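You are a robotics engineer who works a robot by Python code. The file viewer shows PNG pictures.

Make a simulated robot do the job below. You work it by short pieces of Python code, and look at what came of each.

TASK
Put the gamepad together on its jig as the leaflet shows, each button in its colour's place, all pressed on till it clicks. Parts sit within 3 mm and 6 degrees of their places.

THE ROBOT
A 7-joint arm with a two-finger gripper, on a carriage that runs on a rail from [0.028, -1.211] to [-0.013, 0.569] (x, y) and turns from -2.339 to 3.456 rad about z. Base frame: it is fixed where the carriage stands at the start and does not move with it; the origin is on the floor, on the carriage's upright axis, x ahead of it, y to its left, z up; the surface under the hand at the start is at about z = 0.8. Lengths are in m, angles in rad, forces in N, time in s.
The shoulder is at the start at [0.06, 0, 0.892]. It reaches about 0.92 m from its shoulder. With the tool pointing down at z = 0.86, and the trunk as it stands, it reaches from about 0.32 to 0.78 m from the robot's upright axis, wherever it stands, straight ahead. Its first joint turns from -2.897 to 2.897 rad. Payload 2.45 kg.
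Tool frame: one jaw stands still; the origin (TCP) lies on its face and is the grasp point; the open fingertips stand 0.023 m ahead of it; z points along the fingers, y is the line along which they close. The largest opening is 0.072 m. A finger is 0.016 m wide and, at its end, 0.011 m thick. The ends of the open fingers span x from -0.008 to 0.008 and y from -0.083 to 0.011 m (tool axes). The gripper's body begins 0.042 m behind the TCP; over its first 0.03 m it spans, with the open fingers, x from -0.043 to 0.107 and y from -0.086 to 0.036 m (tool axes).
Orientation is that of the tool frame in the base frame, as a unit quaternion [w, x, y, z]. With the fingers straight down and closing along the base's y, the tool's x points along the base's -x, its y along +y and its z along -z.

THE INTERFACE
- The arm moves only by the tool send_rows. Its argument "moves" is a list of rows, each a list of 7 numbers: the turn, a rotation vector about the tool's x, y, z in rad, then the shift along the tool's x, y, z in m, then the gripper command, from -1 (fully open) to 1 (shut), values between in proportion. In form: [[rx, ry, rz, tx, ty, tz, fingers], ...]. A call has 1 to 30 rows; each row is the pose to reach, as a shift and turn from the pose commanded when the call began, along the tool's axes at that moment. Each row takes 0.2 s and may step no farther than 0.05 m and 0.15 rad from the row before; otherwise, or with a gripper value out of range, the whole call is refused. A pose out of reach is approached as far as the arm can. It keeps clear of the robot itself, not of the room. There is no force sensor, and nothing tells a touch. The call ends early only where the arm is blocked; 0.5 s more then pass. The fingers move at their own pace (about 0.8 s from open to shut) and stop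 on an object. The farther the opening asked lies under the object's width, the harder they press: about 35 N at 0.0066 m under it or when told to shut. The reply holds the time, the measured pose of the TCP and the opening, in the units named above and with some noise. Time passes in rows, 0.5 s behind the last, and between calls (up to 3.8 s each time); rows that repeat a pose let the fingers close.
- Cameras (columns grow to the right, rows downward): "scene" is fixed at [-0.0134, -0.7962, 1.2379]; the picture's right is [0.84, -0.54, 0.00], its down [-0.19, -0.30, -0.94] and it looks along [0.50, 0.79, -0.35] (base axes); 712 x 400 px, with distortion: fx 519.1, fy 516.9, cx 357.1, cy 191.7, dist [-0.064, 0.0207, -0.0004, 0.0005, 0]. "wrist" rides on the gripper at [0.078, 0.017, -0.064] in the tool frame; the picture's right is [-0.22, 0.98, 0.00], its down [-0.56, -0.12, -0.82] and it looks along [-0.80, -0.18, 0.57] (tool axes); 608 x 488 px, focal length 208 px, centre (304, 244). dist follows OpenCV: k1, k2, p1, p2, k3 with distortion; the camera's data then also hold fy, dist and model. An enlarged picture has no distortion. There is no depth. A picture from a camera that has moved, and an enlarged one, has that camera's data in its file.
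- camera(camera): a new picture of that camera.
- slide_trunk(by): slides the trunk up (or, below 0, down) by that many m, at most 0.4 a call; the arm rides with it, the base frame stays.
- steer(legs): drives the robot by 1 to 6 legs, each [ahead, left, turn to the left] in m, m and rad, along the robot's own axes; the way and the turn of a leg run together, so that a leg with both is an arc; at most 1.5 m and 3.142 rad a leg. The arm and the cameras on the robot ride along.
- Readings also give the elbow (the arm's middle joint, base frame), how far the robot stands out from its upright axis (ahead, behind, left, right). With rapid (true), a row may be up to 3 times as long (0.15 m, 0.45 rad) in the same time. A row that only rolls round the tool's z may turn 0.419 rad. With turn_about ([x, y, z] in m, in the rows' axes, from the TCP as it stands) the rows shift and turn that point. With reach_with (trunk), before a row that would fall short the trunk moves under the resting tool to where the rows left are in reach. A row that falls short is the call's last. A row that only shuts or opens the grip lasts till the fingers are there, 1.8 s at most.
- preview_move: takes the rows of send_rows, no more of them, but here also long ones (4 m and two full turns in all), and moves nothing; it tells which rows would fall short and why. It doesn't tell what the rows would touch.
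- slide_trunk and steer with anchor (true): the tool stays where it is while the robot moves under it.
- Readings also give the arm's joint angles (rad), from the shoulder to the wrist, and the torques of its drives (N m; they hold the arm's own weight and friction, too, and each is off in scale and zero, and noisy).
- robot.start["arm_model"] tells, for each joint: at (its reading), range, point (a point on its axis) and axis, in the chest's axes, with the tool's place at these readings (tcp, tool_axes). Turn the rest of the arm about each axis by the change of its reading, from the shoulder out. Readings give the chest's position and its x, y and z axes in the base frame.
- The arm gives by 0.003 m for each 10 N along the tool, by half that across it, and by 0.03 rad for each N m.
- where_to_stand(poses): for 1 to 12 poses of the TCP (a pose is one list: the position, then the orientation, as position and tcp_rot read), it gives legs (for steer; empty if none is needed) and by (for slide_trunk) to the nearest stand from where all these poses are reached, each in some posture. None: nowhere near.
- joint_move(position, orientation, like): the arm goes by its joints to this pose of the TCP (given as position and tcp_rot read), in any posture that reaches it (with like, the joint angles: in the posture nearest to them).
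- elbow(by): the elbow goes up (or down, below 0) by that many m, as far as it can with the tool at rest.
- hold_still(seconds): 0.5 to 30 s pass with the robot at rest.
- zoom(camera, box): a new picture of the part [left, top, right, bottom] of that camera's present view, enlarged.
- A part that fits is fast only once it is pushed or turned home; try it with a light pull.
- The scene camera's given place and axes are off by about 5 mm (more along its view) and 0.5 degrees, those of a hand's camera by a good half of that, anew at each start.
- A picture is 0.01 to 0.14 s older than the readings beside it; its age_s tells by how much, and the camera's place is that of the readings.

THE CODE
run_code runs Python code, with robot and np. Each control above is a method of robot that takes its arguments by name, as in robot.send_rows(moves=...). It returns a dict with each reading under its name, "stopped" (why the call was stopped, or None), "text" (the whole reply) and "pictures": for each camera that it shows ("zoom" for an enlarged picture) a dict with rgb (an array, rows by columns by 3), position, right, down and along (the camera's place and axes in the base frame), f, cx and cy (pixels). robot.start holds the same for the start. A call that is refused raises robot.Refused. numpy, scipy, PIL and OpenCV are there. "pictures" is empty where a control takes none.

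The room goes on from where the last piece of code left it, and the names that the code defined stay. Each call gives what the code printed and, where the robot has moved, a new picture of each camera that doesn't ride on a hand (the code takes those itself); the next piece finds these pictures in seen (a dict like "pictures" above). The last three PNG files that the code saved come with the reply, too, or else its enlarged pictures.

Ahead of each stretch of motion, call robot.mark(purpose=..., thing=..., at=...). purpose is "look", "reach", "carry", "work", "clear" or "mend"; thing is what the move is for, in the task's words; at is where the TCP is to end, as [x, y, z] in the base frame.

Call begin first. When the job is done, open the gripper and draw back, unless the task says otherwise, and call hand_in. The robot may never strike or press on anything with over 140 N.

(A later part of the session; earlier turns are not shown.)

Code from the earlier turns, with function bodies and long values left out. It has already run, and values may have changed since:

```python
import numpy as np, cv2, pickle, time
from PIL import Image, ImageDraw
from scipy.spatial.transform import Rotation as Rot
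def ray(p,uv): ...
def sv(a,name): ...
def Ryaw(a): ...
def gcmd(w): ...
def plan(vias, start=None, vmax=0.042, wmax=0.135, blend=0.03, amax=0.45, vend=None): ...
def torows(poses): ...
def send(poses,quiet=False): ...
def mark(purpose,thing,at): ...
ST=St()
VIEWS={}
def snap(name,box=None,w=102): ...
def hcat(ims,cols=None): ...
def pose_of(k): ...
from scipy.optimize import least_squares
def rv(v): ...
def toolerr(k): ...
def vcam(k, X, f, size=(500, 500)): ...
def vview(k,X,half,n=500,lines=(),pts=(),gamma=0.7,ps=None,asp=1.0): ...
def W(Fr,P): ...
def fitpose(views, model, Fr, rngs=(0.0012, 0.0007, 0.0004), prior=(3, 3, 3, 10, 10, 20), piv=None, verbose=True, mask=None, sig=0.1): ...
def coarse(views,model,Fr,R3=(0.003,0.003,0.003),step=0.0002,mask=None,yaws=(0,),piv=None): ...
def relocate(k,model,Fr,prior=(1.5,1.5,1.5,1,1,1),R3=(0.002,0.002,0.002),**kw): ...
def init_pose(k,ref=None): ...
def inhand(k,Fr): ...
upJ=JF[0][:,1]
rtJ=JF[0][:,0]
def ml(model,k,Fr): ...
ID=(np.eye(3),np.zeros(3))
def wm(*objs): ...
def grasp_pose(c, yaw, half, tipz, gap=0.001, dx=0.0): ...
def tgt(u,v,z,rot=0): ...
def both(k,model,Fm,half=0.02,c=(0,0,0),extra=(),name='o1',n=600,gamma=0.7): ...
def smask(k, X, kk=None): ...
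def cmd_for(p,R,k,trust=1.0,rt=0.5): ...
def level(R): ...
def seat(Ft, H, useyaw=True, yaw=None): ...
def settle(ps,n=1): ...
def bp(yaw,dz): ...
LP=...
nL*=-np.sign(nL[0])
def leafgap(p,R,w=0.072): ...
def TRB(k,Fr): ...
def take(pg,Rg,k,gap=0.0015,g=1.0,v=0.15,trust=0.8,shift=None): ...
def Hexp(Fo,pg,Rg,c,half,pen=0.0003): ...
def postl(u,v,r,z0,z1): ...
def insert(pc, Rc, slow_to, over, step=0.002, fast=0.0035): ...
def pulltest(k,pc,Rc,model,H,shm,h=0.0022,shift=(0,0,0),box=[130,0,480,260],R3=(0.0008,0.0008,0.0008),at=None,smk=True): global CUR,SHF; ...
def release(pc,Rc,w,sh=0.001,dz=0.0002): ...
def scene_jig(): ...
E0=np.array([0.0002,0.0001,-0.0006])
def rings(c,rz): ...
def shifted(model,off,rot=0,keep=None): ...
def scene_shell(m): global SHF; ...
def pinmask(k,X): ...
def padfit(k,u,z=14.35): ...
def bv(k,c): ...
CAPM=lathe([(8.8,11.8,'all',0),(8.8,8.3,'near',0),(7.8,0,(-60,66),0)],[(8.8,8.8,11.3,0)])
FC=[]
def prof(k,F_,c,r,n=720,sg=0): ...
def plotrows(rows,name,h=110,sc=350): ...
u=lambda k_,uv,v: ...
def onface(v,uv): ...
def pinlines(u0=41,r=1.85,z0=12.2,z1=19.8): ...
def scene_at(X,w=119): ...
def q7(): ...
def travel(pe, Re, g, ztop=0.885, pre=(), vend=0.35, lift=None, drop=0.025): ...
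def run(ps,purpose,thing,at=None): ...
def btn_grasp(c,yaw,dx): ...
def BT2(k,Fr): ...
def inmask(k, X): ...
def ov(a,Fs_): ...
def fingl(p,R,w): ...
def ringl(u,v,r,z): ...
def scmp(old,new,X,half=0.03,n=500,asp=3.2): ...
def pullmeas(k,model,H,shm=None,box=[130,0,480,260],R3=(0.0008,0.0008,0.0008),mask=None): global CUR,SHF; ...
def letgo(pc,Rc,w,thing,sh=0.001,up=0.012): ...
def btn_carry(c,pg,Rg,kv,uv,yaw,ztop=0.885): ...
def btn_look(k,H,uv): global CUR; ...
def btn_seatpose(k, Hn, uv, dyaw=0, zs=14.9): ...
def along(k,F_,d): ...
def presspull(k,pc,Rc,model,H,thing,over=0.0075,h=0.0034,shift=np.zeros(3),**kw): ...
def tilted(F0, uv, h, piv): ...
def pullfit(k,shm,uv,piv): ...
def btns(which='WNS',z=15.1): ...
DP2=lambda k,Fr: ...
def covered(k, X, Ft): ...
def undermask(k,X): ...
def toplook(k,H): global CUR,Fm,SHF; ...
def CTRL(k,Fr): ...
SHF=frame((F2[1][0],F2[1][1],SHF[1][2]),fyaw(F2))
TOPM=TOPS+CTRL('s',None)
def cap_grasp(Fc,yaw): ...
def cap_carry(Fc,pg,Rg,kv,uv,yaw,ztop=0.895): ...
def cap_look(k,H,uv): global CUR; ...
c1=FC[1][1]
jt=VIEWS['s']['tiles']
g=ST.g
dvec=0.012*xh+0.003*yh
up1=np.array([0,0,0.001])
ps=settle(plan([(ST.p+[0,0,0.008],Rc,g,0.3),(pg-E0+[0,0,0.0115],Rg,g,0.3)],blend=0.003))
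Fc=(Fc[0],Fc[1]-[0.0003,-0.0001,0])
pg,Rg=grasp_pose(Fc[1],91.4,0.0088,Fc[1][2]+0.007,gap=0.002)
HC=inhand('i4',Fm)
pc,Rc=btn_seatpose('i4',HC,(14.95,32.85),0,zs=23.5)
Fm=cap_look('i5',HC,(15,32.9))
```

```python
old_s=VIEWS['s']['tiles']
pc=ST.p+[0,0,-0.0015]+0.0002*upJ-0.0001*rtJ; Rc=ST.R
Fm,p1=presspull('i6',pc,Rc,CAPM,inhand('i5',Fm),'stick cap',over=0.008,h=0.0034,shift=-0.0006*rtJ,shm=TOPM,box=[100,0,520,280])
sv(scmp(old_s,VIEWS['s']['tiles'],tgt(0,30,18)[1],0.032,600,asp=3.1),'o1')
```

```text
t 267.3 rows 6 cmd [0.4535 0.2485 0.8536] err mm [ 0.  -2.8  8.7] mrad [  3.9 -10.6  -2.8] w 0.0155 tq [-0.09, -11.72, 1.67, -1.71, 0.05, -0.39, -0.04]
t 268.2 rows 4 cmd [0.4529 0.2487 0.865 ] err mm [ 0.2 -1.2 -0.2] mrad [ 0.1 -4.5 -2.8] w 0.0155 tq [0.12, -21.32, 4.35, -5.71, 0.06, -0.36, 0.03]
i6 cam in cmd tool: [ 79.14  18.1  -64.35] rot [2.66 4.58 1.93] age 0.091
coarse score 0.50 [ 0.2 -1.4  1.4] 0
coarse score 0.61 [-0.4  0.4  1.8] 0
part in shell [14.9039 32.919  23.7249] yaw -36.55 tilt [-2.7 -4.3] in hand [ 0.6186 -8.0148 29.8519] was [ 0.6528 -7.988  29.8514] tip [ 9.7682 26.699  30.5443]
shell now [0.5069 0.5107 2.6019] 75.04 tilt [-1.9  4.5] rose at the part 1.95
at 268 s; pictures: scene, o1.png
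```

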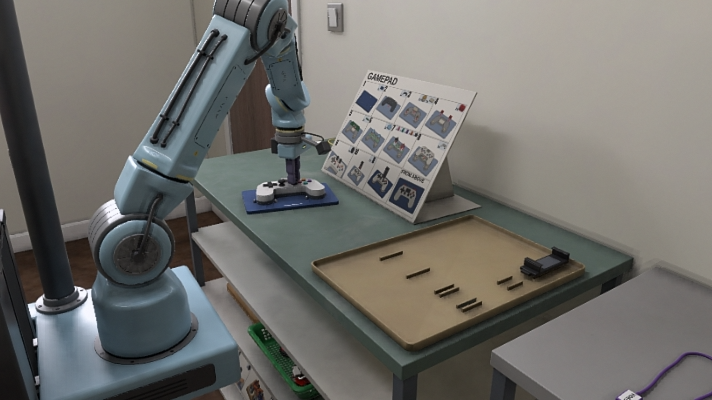

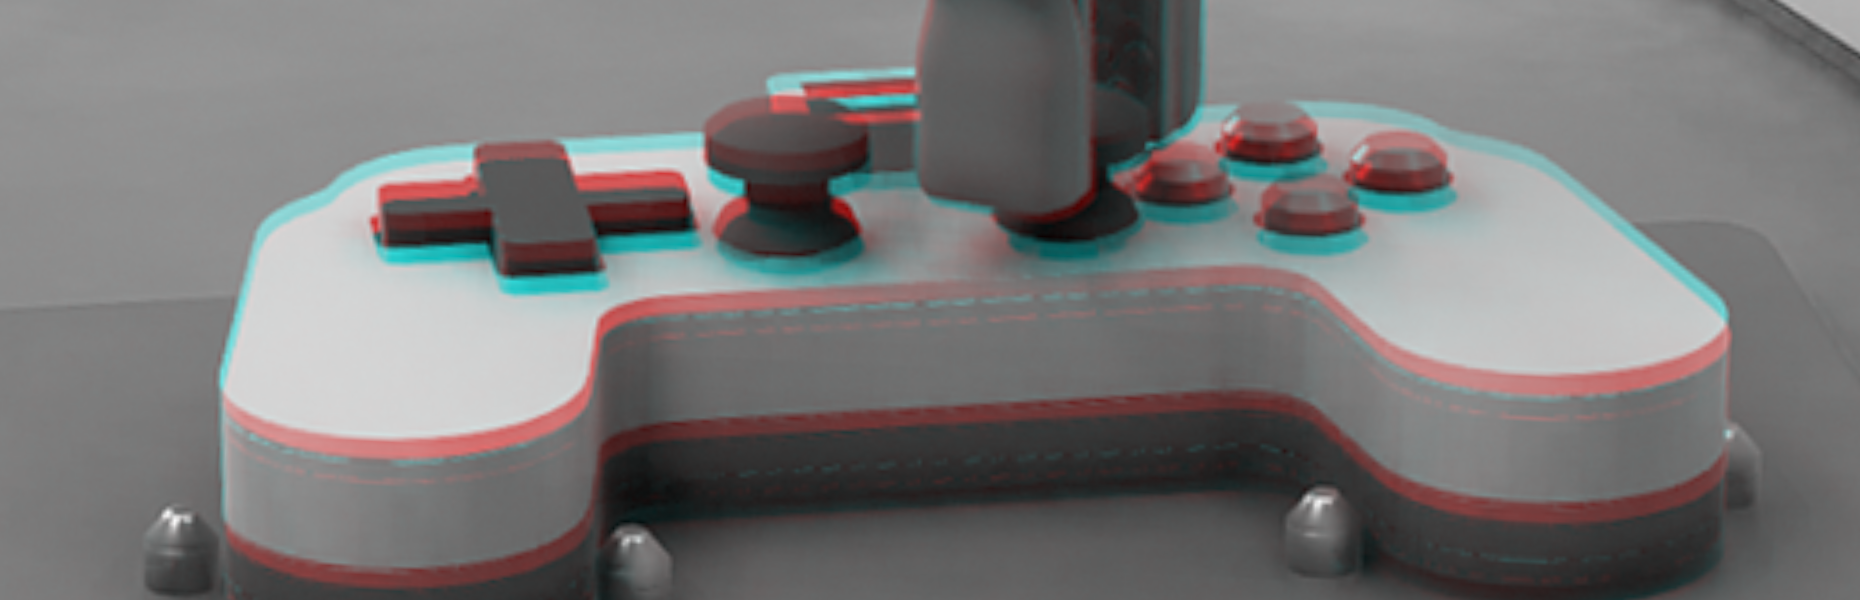

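```python
jt=VIEWS['s']['tiles']; p1_cap,Rc_cap=p1,Rc
cK=np.array([0.67,-0.31,0.82])
VIEWS['s']['tiles']=[scene_at(cK)]; clip_s=VIEWS['s']['tiles']
sv(vview('s',cK,0.035,800,asp=2.0,gamma=0.5)[0],'o1')
sv(hcat([vview(k,cK,0.065,900,gamma=0.5)[0] for k in('v1','v2')]),'o2')
z_=robot.zoom(camera='scene',box=[335,150,454,150+119*400/712])['pictures']['zoom']['rgb']
sv(np.array(Image.fromarray(z_).resize((1780,1000),Image.LANCZOS)),'o3')
for k in('v0','v1','v2','v3','m6','g1'): print(k,np.round(pose_of(k)[1],3))
```

```text
v0 [ 0.32  -0.1    1.119]
v1 [ 0.519 -0.081  1.065]
v2 [ 0.73  -0.093  0.96 ]
v3 [ 0.682 -0.114  0.914]
m6 [ 0.603 -0.226  0.912]
g1 [ 0.626 -0.094  0.915]
at 268 s; pictures: o1.png, o2.png, o3.png
```

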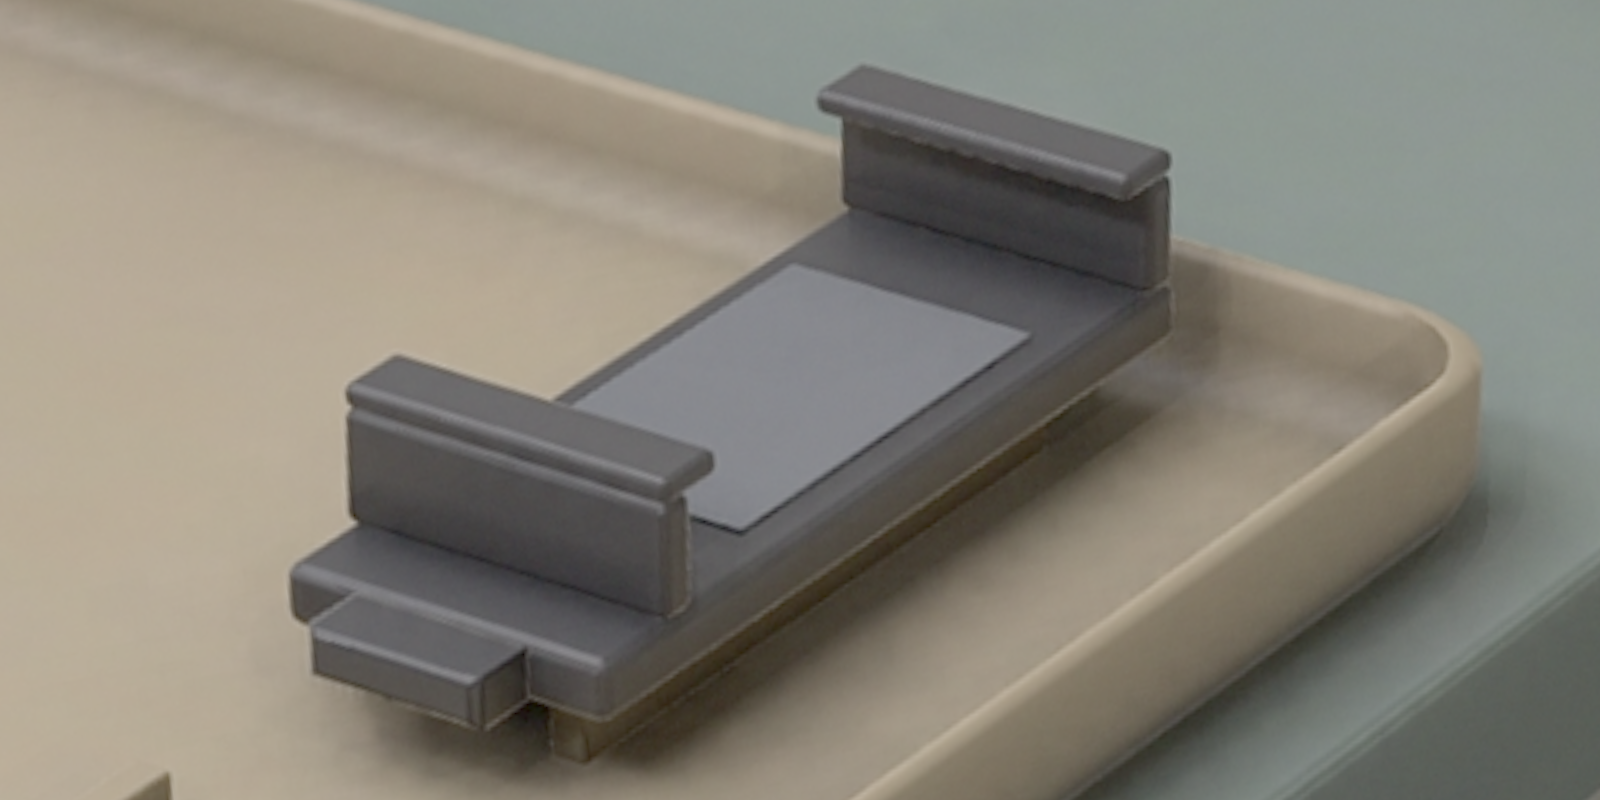

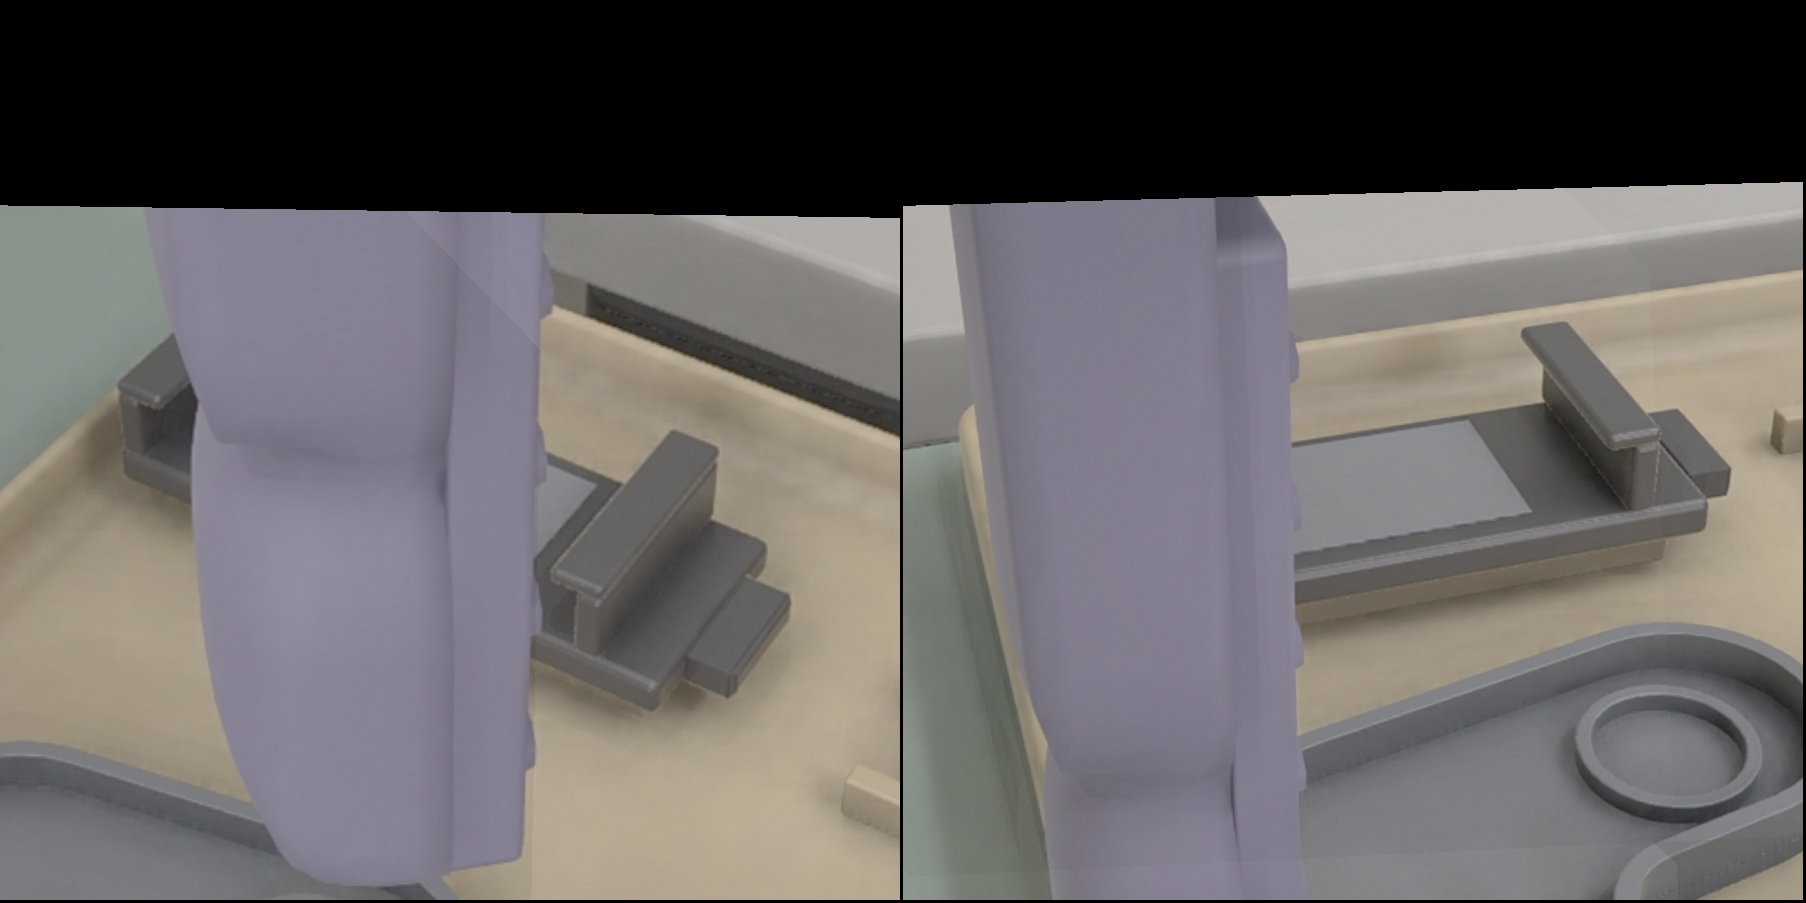

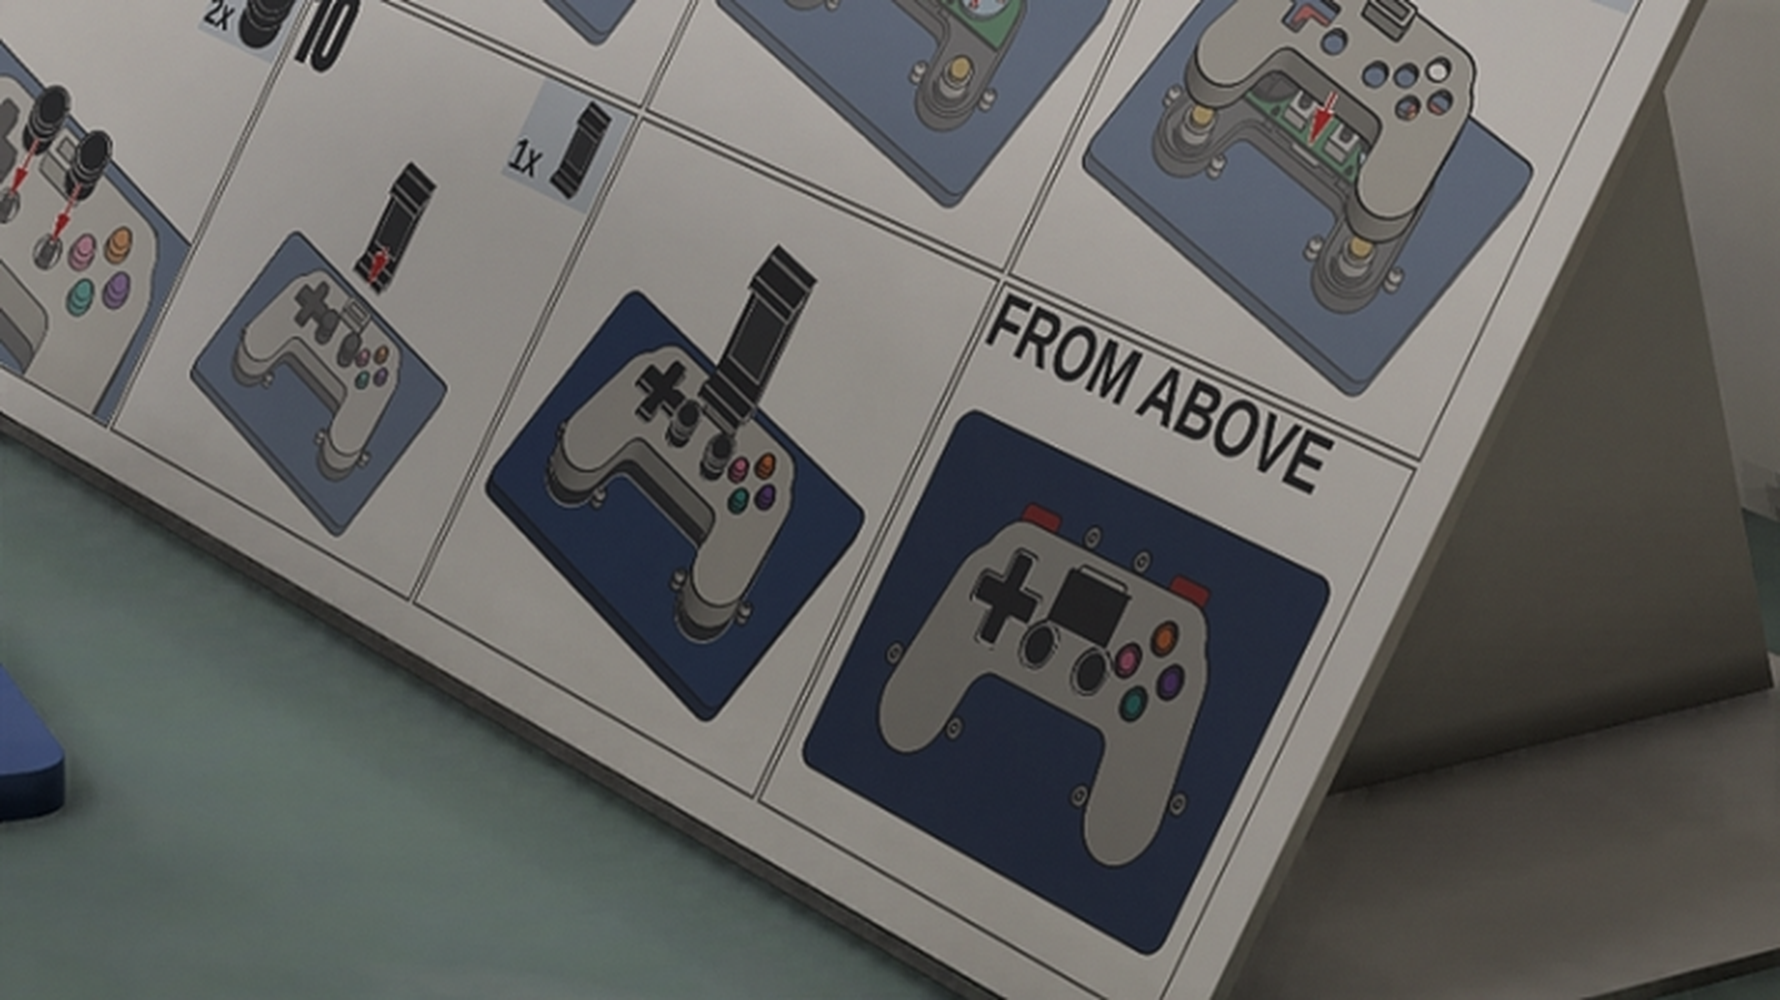

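```python
print(robot.start['arm_model']); print({k:v for k,v in ST.last.items() if k not in('pictures','text')})
vs_=vcam('s',cK,800/2/0.035,(1600,800)); v1_=vcam('v1',cK,900/2/0.065,(900,900)); v2_=vcam('v2',cK,900/2/0.065,(900,900))
def tri2(obs):
    A=np.zeros((3,3));b=np.zeros(3)
    for v,u in obs:
        d=ray(v,np.array(u,float)); d/=np.linalg.norm(d); M=np.eye(3)-np.outer(d,d); A+=M; b+=M@v['position']
    X=np.linalg.solve(A,b); return X,[round(float(np.linalg.norm(np.cross(X-v['position'],ray(v,np.array(u,float))/np.linalg.norm(ray(v,np.array(u,float))))))*1e3,2) for v,u in obs]
KP={}
for n_,obs in dict(lipLa=[(vs_,(347,385)),(v1_,(597,590)),(v2_,(1657-903,432))],lipLb=[(vs_,(397,356)),(v1_,(552,570)),(v2_,(1614-903,437))],lipLc=[(vs_,(714,455)),(v1_,(675,431)),(v2_,(1522-903,330))],lipLd=[(vs_,(668,488)),(v1_,(716,446)),(v2_,(1564-903,324))],
  lipUa=[(vs_,(818,93)),(v1_,(158,398))],lipUb=[(vs_,(865,65)),(v1_,(120,380))],shA=[(vs_,(293,572)),(v1_,(657,688)),(v2_,(1703-903,500))],shB=[(vs_,(603,667)),(v1_,(765,546))],
  tabA=[(vs_,(315,628)),(v1_,(733,675)),(v2_,(1727-903,467))],tabB=[(vs_,(478,680)),(v1_,(789,596)),(v2_,(1677-903,411))],padB=[(vs_,(741,528)),(v1_,(596,486)),(v2_,(1470-903,422))]).items():
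    X,e=tri2(obs); KP[n_]=X; print(n_,np.round(X*1e3,1),e)
```

```text
{'at': [0.25045, -0.00192, -0.09023, 1.88443, -0.43424, 1.49522, -0.77493], 'range': [[-2.86234, 2.86234], [-1.46608, 2.05949], [-2.56563, 2.56563], [0.03491, 2.56563], [-2.86234, 2.86234], [-2.86234, 2.86234], [-3.00197, 3.00197]], 'point': [[0.06, 0.0, -0.1684], [0.06, 0.0, 0.0], [0.0598, 0.0001, 0.1218], [0.0953, -0.0126, 0.406], [0.1994, -0.0495, 0.4106], [0.3971, -0.1196, 0.343], [0.3972, -0.1196, 0.273]], 'axis': [[0.0, 0.0, -1.0], [0.2479, 0.9688, 0.0], [-0.0019, 0.0005, 1.0], [0.3342, 0.9425, 0.0002], [0.8971, -0.3181, -0.3067], [0.606, 0.6187, -0.5], [0.0001, 0.0001, -1.0]], 'slides': [False, False, False, False, False, False, False], 'tcp': [0.3972, -0.1196, 0.1614], 'tool_axes': [[-1.0, 0.0, -0.0001], [0.0001, 1.0, 0.0001], [0.0001, 0.0001, -1.0]]}
{'stopped': None, 't': 268.2, 'position': [0.4531, 0.2475, 0.8648], 'tcp_rot': [-0.001, 0.906, -0.424, 0.002], 'grip_width': 0.0155, 'joint angles': [0.007, 0.545, 0.78, 1.909, -0.771, 1.033, -1.52], 'joint torques': [0.12, -21.32, 4.35, -5.71, 0.06, -0.36, 0.03], 'elbow': [0.2939, 0.0223, 1.2229], "joints allow a turn about the tool's z of": [6.283, -1.745], 'trunk travel left (down, up)': [-0.375, 0.215], 'robot x, y, heading': [0.0, 0.0006, 0.002], 'stands out': [0.526, 0.228, 0.782, 1.424], 'chest position': [-0.0006, 0.0003, 0.8917], 'chest axes': [[1.0, 0.0, 0.0001], [0.0, 1.0, 0.0], [-0.0001, 0.0, 1.0]]}
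lipLa [ 633.  -288.5  829.9] [0.37, 0.2, 0.25]
lipLb [ 639.6 -288.5  830. ] [0.54, 0.17, 0.42]
lipLc [ 640.4 -321.8  829.7] [0.62, 0.38, 0.34]
lipLd [ 633.7 -322.   829.6] [0.38, 0.1, 0.38]
lipUa [ 704.6 -287.1  830.2] [0.2, 0.2]
lipUb [ 711.6 -287.2  830.3] [0.31, 0.31]
shA [ 623.8 -289.6  816.1] [0.29, 0.47, 0.22]
shB [ 624.7 -321.6  816.2] [0.56, 0.56]
tabA [ 616.6 -297.3  815.9] [0.53, 0.49, 0.13]
tabB [ 617.1 -314.3  816. ] [0.47, 0.29, 0.29]
padB [ 650.  -317.5  817.5] [0.66, 0.19, 0.49]
at 268 s; pictures: none, as the robot has not moved
```

```python
AM=robot.start['arm_model']; Q0=np.array(AM['at']); QR=np.array(AM['range']); AP=np.array(AM['point']); AX=np.array(AM['axis']); AX/=np.linalg.norm(AX,axis=1,keepdims=True); CH=np.array([-0.0006,0.0003,0.8917])
def fk(q,pts=False):
    R=np.eye(3); t=np.zeros(3); J=[]
    for i in range(7):
        J.append(R@AP[i]+t+CH); Ri=rv(AX[i]*(q[i]-Q0[i])); t=t+R@(AP[i]-Ri@AP[i]); R=R@Ri
    p=R@np.array(AM['tcp'])+t+CH; Rt=R@np.array(AM['tool_axes']).T
    return (p,Rt,np.array(J)) if pts else (p,Rt)
qn=np.array(ST.last['joint angles']); print(fk(qn)[0],ST.p,Rot.from_matrix(fk(qn)[1]@ST.R.T).as_rotvec())
def ik(p,R,q0,wq=0.02):
    def f(q):
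        a,b=fk(q); return np.r_[(a-p)*10,Rot.from_matrix(b@R.T).as_rotvec()*2,(q-q0)*wq]
    s=least_squares(f,np.clip(q0,QR[:,0]+0.06,QR[:,1]-0.06),bounds=(QR[:,0]+0.05,QR[:,1]-0.05)); r=f(s.x)
    return s.x,np.linalg.norm(r[:6])
# clip frame: x = width, y = jaw side reversed (-n), z = length (a); standing it equals the shell's axes
aK=np.array([np.cos(np.radians(1.4)),np.sin(np.radians(1.4)),0]); RK=np.stack([np.cross([0,0,-1.],aK),[0,0,-1.],aK],1); print(np.linalg.det(RK))
FK0=(RK,np.array([0.6238,-0.3055,0.8139]))
def gripK(phi,cfg,a=0.06):
    # tool pose in the clip frame; phi: lean of the fingers toward the tab, from straight down when lying
    z=np.array([0,np.cos(np.radians(phi)),-np.sin(np.radians(phi))]); x=np.array([0,np.sin(np.radians(phi)),np.cos(np.radians(phi))])*(1 if cfg=='A' else -1); y=np.cross(z,x)
    return np.stack([x,y,z],1),np.array([0,0,a])+y*0.017-z*0.015
FS=tgt(0,58.3,31.4)
for cfg in 'AB':
  for phi in(0,15,30,45,55):
    Rk,tk=gripK(phi,cfg); out=[]
    for F_,seeds in((FK0,([0.5,0.7,0.2,1.5,-0.4,1.1,-2.8],[0.5,0.7,0.2,1.5,-0.4,1.1,2.8],[0.5,0.7,0.2,1.5,-0.4,1.1,-0.5])),(FS,([-0.3,0.5,0.5,1.9,-0.6,1,-2.5],[-0.3,0.5,0.5,1.9,-0.6,1,2.5],[-0.3,0.5,0.5,1.9,-0.6,1,-0.5]))):
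        res=[ik(W(F_,tk),F_[0]@Rk,np.array(s)) for s in seeds]
        out.append([(np.round(q,1).tolist()) for q,e in res if e<0.004])
    print(cfg,phi,'pick',out[0],'\n     place',out[1])
```

```text
[0.4524 0.2487 0.8646] [0.4529 0.2487 0.865 ] [ 0.0011 -0.0051 -0.0032]
0.9999999999999999
A 0 pick [[0.5, 1.1, 0.1, 0.7, -0.6, 1.6, 2.2], [0.4, 1.1, -0.4, 0.7, -0.1, 1.6, 2.0]] 
     place [[0.5, 0.8, 0.9, 2.3, -0.8, -1.1, -3.0], [0.7, 1.3, 1.4, 2.3, -0.6, -0.5, 2.6], [-0.0, 0.6, 0.2, 2.3, 1.6, 1.6, -0.3]]
A 15 pick [] 
     place [[0.5, 0.7, 1.1, 2.3, -0.9, -0.7, -3.0], [0.7, 1.0, 1.4, 2.3, -0.5, -0.3, 2.6], [-0.1, 0.5, 0.2, 2.3, 1.6, 1.3, -0.0]]
A 30 pick [] 
     place [[0.6, 0.8, 1.3, 2.2, -1.2, -0.1, -2.9], [-0.1, 0.4, 0.2, 2.2, 1.5, 0.9, 0.4], [-0.2, 0.4, 0.1, 2.2, 1.5, 0.9, 0.4]]
A 45 pick [] 
     place [[-0.1, 0.3, 0.4, 2.1, -1.7, -0.6, -1.9], [0.6, 0.7, 1.3, 2.1, -0.4, 0.2, 2.5], [-0.2, 0.3, 0.2, 2.1, 1.1, 0.7, 0.9]]
A 55 pick [] 
     place [[0.4, 0.5, 1.1, 2.1, -0.3, 0.4, 2.4], [-0.3, 0.3, 0.1, 2.1, 0.8, 0.6, 1.3]]
B 0 pick [[0.3, 1.0, -0.3, 0.9, -0.2, 1.5, -1.0], [0.5, 1.0, 0.1, 0.9, -0.6, 1.5, -0.8]] 
     place [[0.7, 1.5, 1.6, 2.4, 0.1, -0.5, -1.4], [0.2, 0.6, 0.5, 2.4, -0.6, -1.5, 0.4], [0.7, 1.2, 1.3, 2.4, -0.6, -0.7, -0.5]]
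B 15 pick [] 
     place [[0.1, 0.5, 0.4, 2.4, -0.8, -1.1, 0.5], [0.6, 0.9, 1.3, 2.4, -0.5, -0.5, -0.4]]
B 30 pick [] 
     place [[-0.2, 0.3, 0.1, 2.3, 1.6, 0.9, -2.8], [0.0, 0.4, 0.5, 2.3, -1.1, -0.8, 0.7], [-0.3, 0.3, 0.1, 2.3, 1.6, 0.9, -2.8]]
B 45 pick [] 
     place [[-0.1, 0.3, 0.4, 2.2, 1.2, 0.6, -2.2], [0.0, 0.3, 0.5, 2.2, -1.7, -0.5, 1.2], [0.6, 0.6, 1.3, 2.2, -0.5, 0.2, -0.5]]
B 55 pick [] 
     place [[-0.1, 0.3, 0.4, 2.1, 0.7, 0.5, -1.7], [-0.2, 0.3, 0.3, 2.1, -2.1, -0.5, 1.7], [0.4, 0.5, 1.2, 2.1, -0.4, 0.4, -0.6]]
at 268 s; pictures: none, as the robot has not moved
```

```python
import cv2
def spx(u,z):
    K=np.array([[519.1,0,357.1],[0,516.9,191.7],[0,0,1]]); x=cv2.undistortPoints(np.array([[u]],float),K,np.array([-0.064,0.0207,-0.0004,0.0005,0]))[0,0]
    R,c=pose_of('s'); d=R@np.r_[x,1]; return c+d*(z-c[2])/d[2]
print('table far edge',spx((634,259),0.7996),spx((520,211),0.7996),spx((470,190),0.7996))
VIEWS['s']['tiles']=[scene_at([0.80,-0.33,0.8],200)]
sv(vview('s',np.array([0.80,-0.33,0.8]),0.1,600,asp=1.8)[0],'o1')
for k in('v2','m6','g1','v1'):
    pass
sv(np.array(Image.fromarray(VIEWS['g1']['full']['rgb']).resize((912,732))),'o2')
Rk,tk=gripK(0,'A',0.058); tk=tk+[0,0,0]; tk[1]=-0.023+0.0045
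pgK,RgK=W(FK0,tk),FK0[0]@Rk; ppK,RpK=W(FS,tk),FS[0]@Rk
print(pgK,np.round(RgK,2),ppK,np.round(RpK,2))
q1,e=ik(pgK,RgK,np.array([0.5,1.0,0.1,0.9,-0.6,1.5,2.2])); print(np.round(q1,2),e)
q2,e=ik(ppK,RpK,np.array([0,0.6,0.2,2.3,1.6,1.6,-0.3])); print(np.round(q2,2),e); print(np.round(fk(q2,True)[2],3))
print(np.degrees(Rot.from_matrix(RpK@RgK.T).as_rotvec()))
```

```text
table far edge [ 0.8494 -0.3625  0.7996] [ 0.8491 -0.0897  0.7996] [0.8491 0.0709 0.7996]
[ 0.6822 -0.3211  0.8324] [[ 1.    0.02  0.  ]
 [ 0.02 -1.    0.  ]
 [ 0.    0.   -1.  ]] [0.4637 0.2594 0.8974] [[ 0.    0.97  0.26]
 [ 0.   -0.26  0.97]
 [ 1.    0.    0.  ]]
[ 0.51  1.08  0.11  0.71 -0.58  1.61  2.2 ] 0.00019403503227849353
[-0.03  0.61  0.24  2.33  1.55  1.61 -0.35] 2.5664289300900415e-05
[[0.059 0.    0.723]
 [0.059 0.    0.892]
 [0.129 0.003 0.991]
 [0.322 0.018 1.203]
 [0.377 0.044 1.111]
 [0.417 0.084 0.898]
 [0.435 0.152 0.897]]
[ 58.9338 -74.8332  57.0879]
at 268 s; pictures: o1.png, o2.png
```

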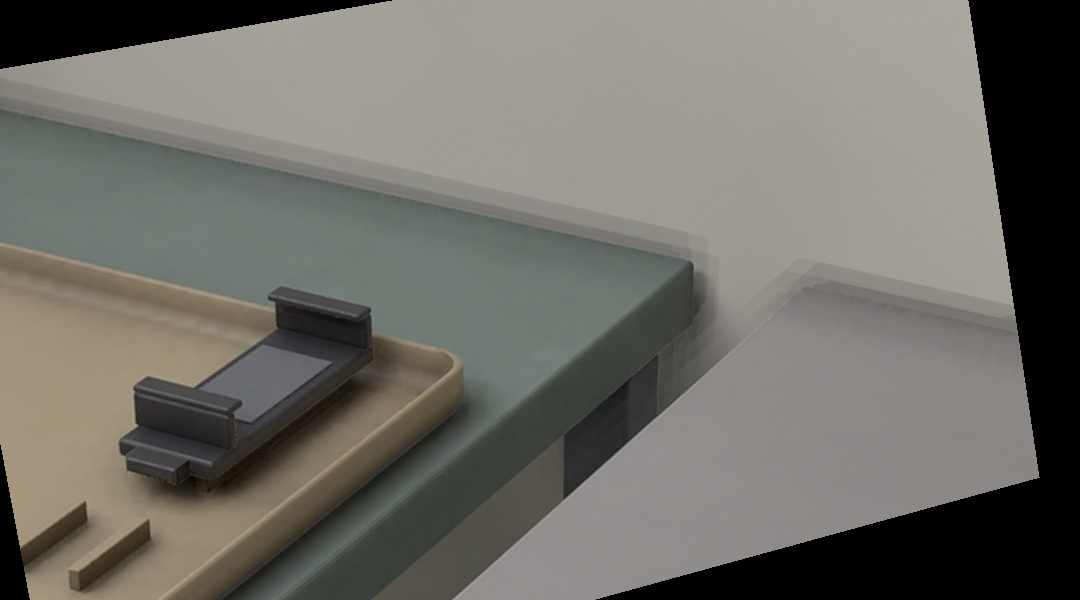

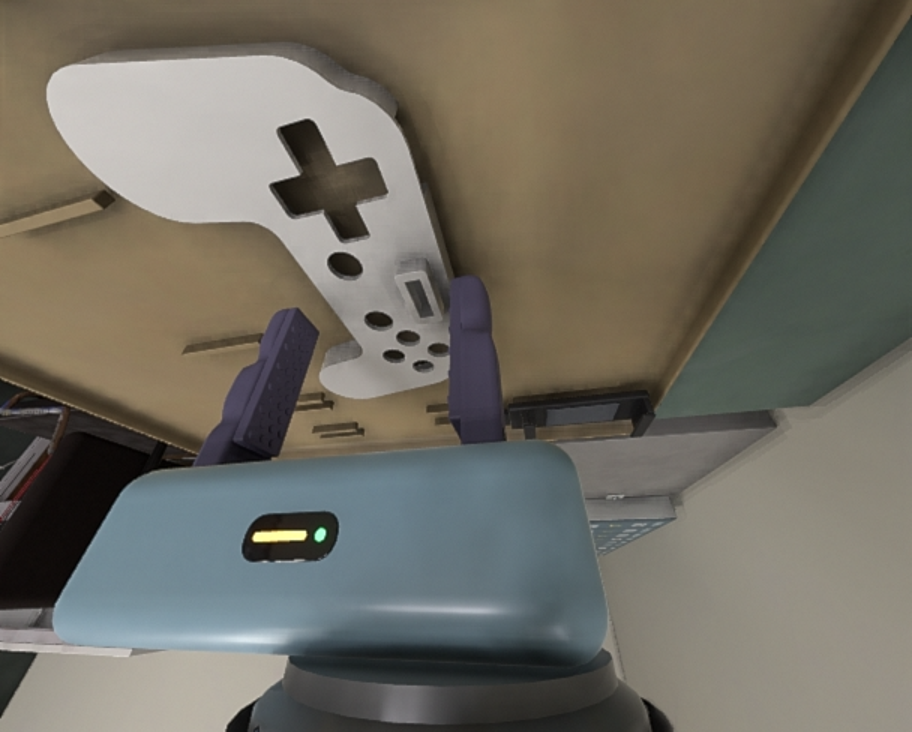

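```python
HANDP=np.array([(x,y,z) for x in(-.043,.107) for y in(-.086,.036) for z in(-.042,-.10)]+[(x,y,.0235) for x in(-.008,.008) for y in(.011,-.055)])
def clear(ps,extra=None):
    lg=[];zz_=[]
    for p,R,g in ps:
        X=p+(HANDP if extra is None else np.vstack([HANDP,extra]))@R.T; zz_.append(X[:,2].min())
        d=(X-LP[1])@nL; dy=np.maximum(-0.03-X[:,1],0); lg.append(np.hypot(np.maximum(d,0),dy).min())
    return round(min(lg),3),round(min(zz_),4)
def sendlong(ps):
    n=int(np.ceil(len(ps)/21)); 
    for ch in np.array_split(np.arange(len(ps)),n): r=send([ps[i] for i in ch],quiet=ch[-1]!=len(ps)-1)
    return r
def prevlong(ps,m=4):
    qs=ps[m-1::m]+[ps[-1]]; rows=torows(qs); 
    for i in range(1,len(rows)):
        a=np.array(rows[i][:3]); n=np.linalg.norm(a)
        if n>1e-6:
            b=a-2*np.pi*a/n
            if np.linalg.norm(b-rows[i-1][:3])<np.linalg.norm(a-rows[i-1][:3]): rows[i][:3]=[float(x) for x in b]
    return robot.preview_move(moves=rows)['text']
rel=release(p1_cap+[0,0,-0.0003],Rc_cap,0.0245)
pgK=pgK+RgK[:,1]*0.0015
phK=pgK-E0+[0,0,0.018]; g41=gcmd(0.041); s0=rel[-1]
vias=[(s0[0]+[0,0,0.028],s0[1],s0[2],0.7),(np.array([0.49,0.06,0.892]),Ryaw(27),g41),(np.array([0.56,-0.16,0.885]),Ryaw(-76),g41),(phK+[-0.004,0.002,0.022],Ryaw(-178.6),g41),(phK,RgK,g41,0.35)]
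psK=settle(plan(vias,start=s0,blend=0.02,wmax=0.143))
print(len(psK),clear(psK[3:])); print(prevlong(psK))
q=qn.copy(); Qs=[]
for p,R,g in psK[::3]+[psK[-1]]: q,e=ik(p,R,q); Qs.append(np.r_[q,e])
print(np.round(Qs,2))
```

```text
43 (np.float64(0.064), np.float64(0.8275))
every row is in reach
[[ 0.02  0.53  0.79  1.89 -0.76  1.07 -1.55  0.  ]
 [ 0.07  0.46  0.73  1.92 -0.67  1.06 -1.34  0.  ]
 [ 0.11  0.41  0.63  1.95 -0.59  1.02 -1.07  0.  ]
 [ 0.14  0.38  0.53  1.97 -0.52  1.   -0.8   0.  ]
 [ 0.16  0.36  0.43  1.98 -0.46  0.99 -0.53  0.  ]
 [ 0.19  0.36  0.31  1.95 -0.41  0.99 -0.27  0.  ]
 [ 0.21  0.39  0.2   1.9  -0.37  1.01 -0.02  0.  ]
 [ 0.22  0.43  0.08  1.82 -0.32  1.04  0.24  0.  ]
 [ 0.23  0.49 -0.03  1.73 -0.28  1.08  0.5   0.  ]
 [ 0.24  0.57 -0.14  1.6  -0.23  1.15  0.77  0.  ]
 [ 0.23  0.67 -0.24  1.43 -0.18  1.25  1.05  0.  ]
 [ 0.23  0.79 -0.34  1.23 -0.13  1.38  1.35  0.  ]
 [ 0.27  0.92 -0.43  0.98 -0.1   1.55  1.66  0.  ]
 [ 0.33  1.07 -0.5   0.69 -0.1   1.75  1.92  0.  ]
 [ 0.34  1.11 -0.5   0.67 -0.08  1.72  1.95  0.  ]
 [ 0.34  1.11 -0.5   0.67 -0.08  1.72  1.95  0.  ]]
at 268 s; pictures: scene
```

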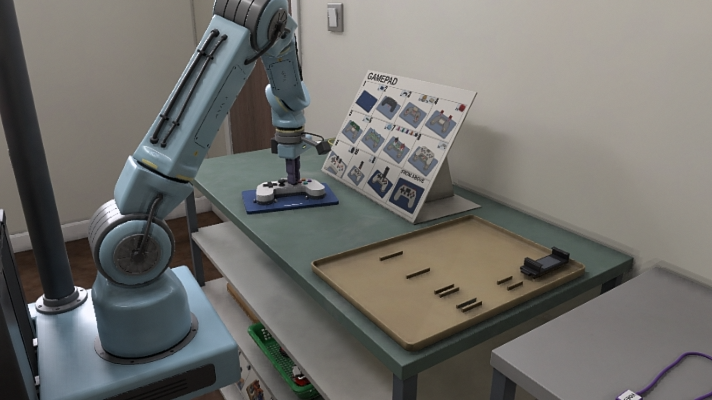

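```python
def carryK(p0,R0,p1,R1,g=1.0):
    dr=Rot.from_matrix(R1@R0.T).as_rotvec(); Ri=lambda f:rv(dr*f)@R0
    vias=[(p0+[-0.006,0.002,0.035],R0,g,0.6),(np.array([0.585,-0.16,0.925]),Ri(0.28),g),(np.array([0.50,0.05,0.95]),Ri(0.68),g),(p1+[0,0,0.03],R1,g),(p1,R1,g,0.3)]
    return settle(plan(vias,start=(p0,R0,g),blend=0.03,wmax=0.11))
CLP=(np.array([(x,y,z) for x in(-.017,.017) for y in(-.0165,.003) for z in(0.009,.088)]+[(x,y,-.0075) for x in(-.009,.009) for y in(-.003,.003)])-tk)@Rk
ps2=carryK(pgK,RgK,ppK+[0,0,0.011],RpK); print(len(ps2),clear(ps2[3:],CLP))
allp=psK[3::4]+[psK[-1]]+ps2[1::2]+[ps2[-1]]
rows=torows(allp)
for i in range(1,len(rows)):
    a=np.array(rows[i][:3]); n=np.linalg.norm(a)
    c=[a+k*2*np.pi*a/n for k in(-2,-1,0,1)]; rows[i][:3]=[float(x) for x in min(c,key=lambda b:np.linalg.norm(b-rows[i-1][:3]))]
try: print(len(rows),robot.preview_move(moves=rows)['text'])
except Exception as e: print(e)
q=q1.copy()
for p,R,g in ps2[::2]+[ps2[-1]]:
    q,e=ik(p,R,q); J=fk(q,True)[2]; X=p+CLP@R.T; print(np.round(q,2),round(e,3),'wrist',np.round(J[5],3),'clip low %.3f'%X[:,2].min(),np.round(p,3))
```

```text
24 (np.float64(0.077), np.float64(0.8429))
24 every row is in reach
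[ 0.51  1.07  0.11  0.7  -0.59  1.64  2.18] 0.0 wrist [ 0.68  -0.322  1.028] clip low 0.825 [ 0.68  -0.322  0.846]
[ 0.56  0.87  0.19  1.02 -0.47  1.44  2.22] 0.0 wrist [ 0.642 -0.297  1.061] clip low 0.854 [ 0.656 -0.285  0.88 ]
[ 0.65  0.67  0.33  1.39 -0.25  1.16  2.19] 0.0 wrist [ 0.582 -0.256  1.077] clip low 0.868 [ 0.62  -0.221  0.903]
[ 0.79  0.53  0.51  1.66 -0.01  0.97  2.05] 0.0 wrist [ 0.528 -0.217  1.086] clip low 0.881 [ 0.585 -0.157  0.924]
[0.94 0.48 0.73 1.86 0.25 0.81 1.85] 0.0 wrist [ 0.489 -0.183  1.076] clip low 0.881 [ 0.56  -0.098  0.932]
[1.12 0.51 1.01 2.03 0.49 0.66 1.64] 0.0 wrist [ 0.456 -0.148  1.061] clip low 0.882 [ 0.536 -0.04   0.939]
[1.25 0.66 1.31 2.17 0.65 0.45 1.49] 0.0 wrist [ 0.43  -0.111  1.042] clip low 0.884 [0.512 0.019 0.946]
[1.21 0.94 1.54 2.28 0.72 0.14 1.45] 0.0 wrist [ 0.415 -0.064  1.016] clip low 0.882 [0.494 0.085 0.948]
[ 1.02  1.23  1.65  2.34  0.64 -0.16  1.47] 0.0 wrist [ 0.412 -0.005  0.983] clip low 0.877 [0.481 0.158 0.944]
[ 0.82  1.45  1.69  2.34  0.51 -0.32  1.44] 0.0 wrist [0.414 0.055 0.952] clip low 0.874 [0.469 0.228 0.94 ]
[ 0.73  1.56  1.69  2.32  0.43 -0.35  1.39] 0.0 wrist [0.417 0.083 0.929] clip low 0.864 [0.464 0.259 0.929]
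[ 0.72  1.61  1.65  2.33  0.4  -0.35  1.37] 0.0 wrist [0.417 0.084 0.908] clip low 0.843 [0.464 0.259 0.908]
[ 0.72  1.61  1.65  2.33  0.4  -0.35  1.37] 0.0 wrist [0.417 0.084 0.908] clip low 0.843 [0.464 0.259 0.908]
at 268 s; pictures: scene
```

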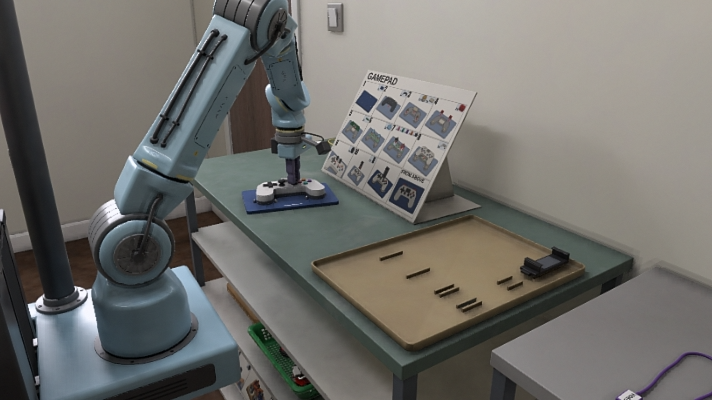

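```python
def carryK(p0,R0,p1,R1,qa,g=1.0):
    qa,_=ik(p0+[0,0,0.03],R0,qa); qb,_=ik(p1+[0,0,0.03],R1,np.array([0.0,0.5,0.2,2.3,1.55,1.6,-0.35]))
    vias=[(p0+[-0.006,0.002,0.035],R0,g,0.6)]
    P_=np.array([vias[0][0],[0.585,-0.16,0.925],[0.50,0.05,0.95],p1+[0,0,0.032]]); from scipy.interpolate import CubicSpline
    cs=CubicSpline([0,0.32,0.66,1],P_)
    for f in np.linspace(0,1,9)[1:-1]: vias.append((cs(f),fk(qa+(qb-qa)*f)[1],g))
    vias+=[(P_[-1],R1,g),(p1,R1,g,0.3)]
    return settle(plan(vias,start=(p0,R0,g),blend=0.03,wmax=0.12))
ps2=carryK(pgK,RgK,ppK+[0,0,0.011],RpK,q1); print(len(ps2),clear(ps2[3:],CLP))
q=q1.copy()
for p,R,g in ps2[::2]+[ps2[-1]]:
    q,e=ik(p,R,q); J=fk(q,True)[2]; X=p+CLP@R.T; print(np.round(q,2),round(e,3),'elbow',np.round(J[3],2),'wrist',np.round(J[5],3),'clip low %.3f'%X[:,2].min(),'z',np.round(R[:,2],2))
```

```text
27 (np.float64(0.079), np.float64(0.8429))
[ 0.51  1.07  0.11  0.7  -0.59  1.64  2.18] 0.0 elbow [ 0.39 -0.18  1.05] wrist [ 0.68  -0.322  1.028] clip low 0.825 z [ 0.  0. -1.]
[ 0.55  0.99  0.17  0.79 -0.56  1.68  2.06] 0.0 elbow [ 0.37 -0.18  1.08] wrist [ 0.664 -0.32   1.057] clip low 0.854 z [ 0.01  0.09 -1.  ]
[ 0.6   0.93  0.26  0.9  -0.51  1.73  1.87] 0.0 elbow [ 0.35 -0.19  1.11] wrist [ 0.647 -0.318  1.066] clip low 0.866 z [-0.    0.25 -0.97]
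[ 0.67  0.87  0.37  1.04 -0.45  1.75  1.7 ] 0.0 elbow [ 0.33 -0.19  1.13] wrist [ 0.63  -0.311  1.069] clip low 0.875 z [-0.02  0.4  -0.92]
[ 0.73  0.83  0.48  1.16 -0.37  1.77  1.54] 0.0 elbow [ 0.31 -0.2   1.14] wrist [ 0.614 -0.299  1.067] clip low 0.881 z [-0.05  0.55 -0.84]
[ 0.8   0.79  0.59  1.32 -0.26  1.75  1.4 ] 0.0 elbow [ 0.29 -0.21  1.15] wrist [ 0.595 -0.277  1.058] clip low 0.884 z [-0.07  0.68 -0.73]
[ 0.87  0.76  0.71  1.49 -0.11  1.68  1.27] 0.0 elbow [ 0.27 -0.21  1.17] wrist [ 0.574 -0.247  1.043] clip low 0.886 z [-0.09  0.8  -0.59]
[0.92 0.75 0.83 1.68 0.09 1.57 1.13] 0.0 elbow [ 0.26 -0.22  1.17] wrist [ 0.55  -0.205  1.023] clip low 0.887 z [-0.09  0.89 -0.44]
[0.95 0.75 0.95 1.9  0.38 1.38 0.95] 0.0 elbow [ 0.25 -0.22  1.17] wrist [ 0.518 -0.145  0.996] clip low 0.887 z [-0.06  0.96 -0.26]
[0.92 0.78 1.06 2.1  0.77 1.12 0.68] 0.0 elbow [ 0.27 -0.22  1.17] wrist [ 0.481 -0.07   0.97 ] clip low 0.886 z [ 0.01  0.99 -0.11]
[0.77 0.78 1.08 2.25 1.31 0.97 0.2 ] 0.0 elbow [ 0.3  -0.18  1.17] wrist [0.444 0.013 0.951] clip low 0.882 z [ 0.14  0.99 -0.02]
[ 0.57  0.75  1.02  2.31  1.71  1.01 -0.22] 0.0 elbow [ 0.32 -0.13  1.18] wrist [0.42  0.075 0.94 ] clip low 0.874 z [ 0.24  0.97 -0.  ]
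[ 0.52  0.81  0.98  2.32  1.77  1.03 -0.34] 0.0 elbow [ 0.34 -0.12  1.16] wrist [0.417 0.084 0.917] clip low 0.851 z [ 0.26  0.97 -0.  ]
[ 0.51  0.83  0.96  2.33  1.77  1.03 -0.37] 0.0 elbow [ 0.35 -0.12  1.15] wrist [0.417 0.084 0.909] clip low 0.843 z [0.26 0.97 0.  ]
[ 0.51  0.83  0.96  2.33  1.77  1.03 -0.37] 0.0 elbow [ 0.35 -0.12  1.15] wrist [0.417 0.084 0.909] clip low 0.843 z [0.26 0.97 0.  ]
at 268 s; pictures: none, as the robot has not moved
```

```python
mark('clear','stick cap',rel[-1][0]); send(rel,quiet=True)
mark('reach','phone clip',pgK); sendlong(psK); print(q7(),ST.last['elbow'])
snap('k1',[100,0,500,320]); init_pose('k1'); print(toolerr('k1'))
scene_shell(TOPM); jt=VIEWS['s']['tiles']
sv(vview('s',tgt(0,35,22)[1],0.032,600,ml(TOPM,'s',SHF),asp=3.1)[0],'o2')
VIEWS['s']['tiles']=clip_s
sv(vview('k1',cK,0.05,1100,gamma=0.5,asp=1.1)[0],'o1')
```

```text
t 279.2 rows 14 cmd [ 0.682  -0.3227  0.851 ] err mm [ 0.5 -0.6 -0.5] mrad [-2.   2.  -0.4] w 0.0409 tq [0.38, -33.8, -2.53, -6.27, 0.14, 0.21, -0.06]
[ 0.34  1.12 -0.52  0.66 -0.07  1.73  1.94] [0.4121, -0.1452, 1.0392]
k1 cam in cmd tool: [ 79.85  17.78 -63.9 ] rot [-0.59  0.94 -2.92] age 0.117
(array([ 1.6768, -0.8693, -0.2607]), array([-0.5638, -0.9528,  2.9174]))
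coarse score 0.25 [ 0.4 -1.   0. ] 0.5
shell [ 0.934  -0.2747  0.5655] 75.74551606214561
at 279 s; pictures: scene, o2.png, o1.png
```

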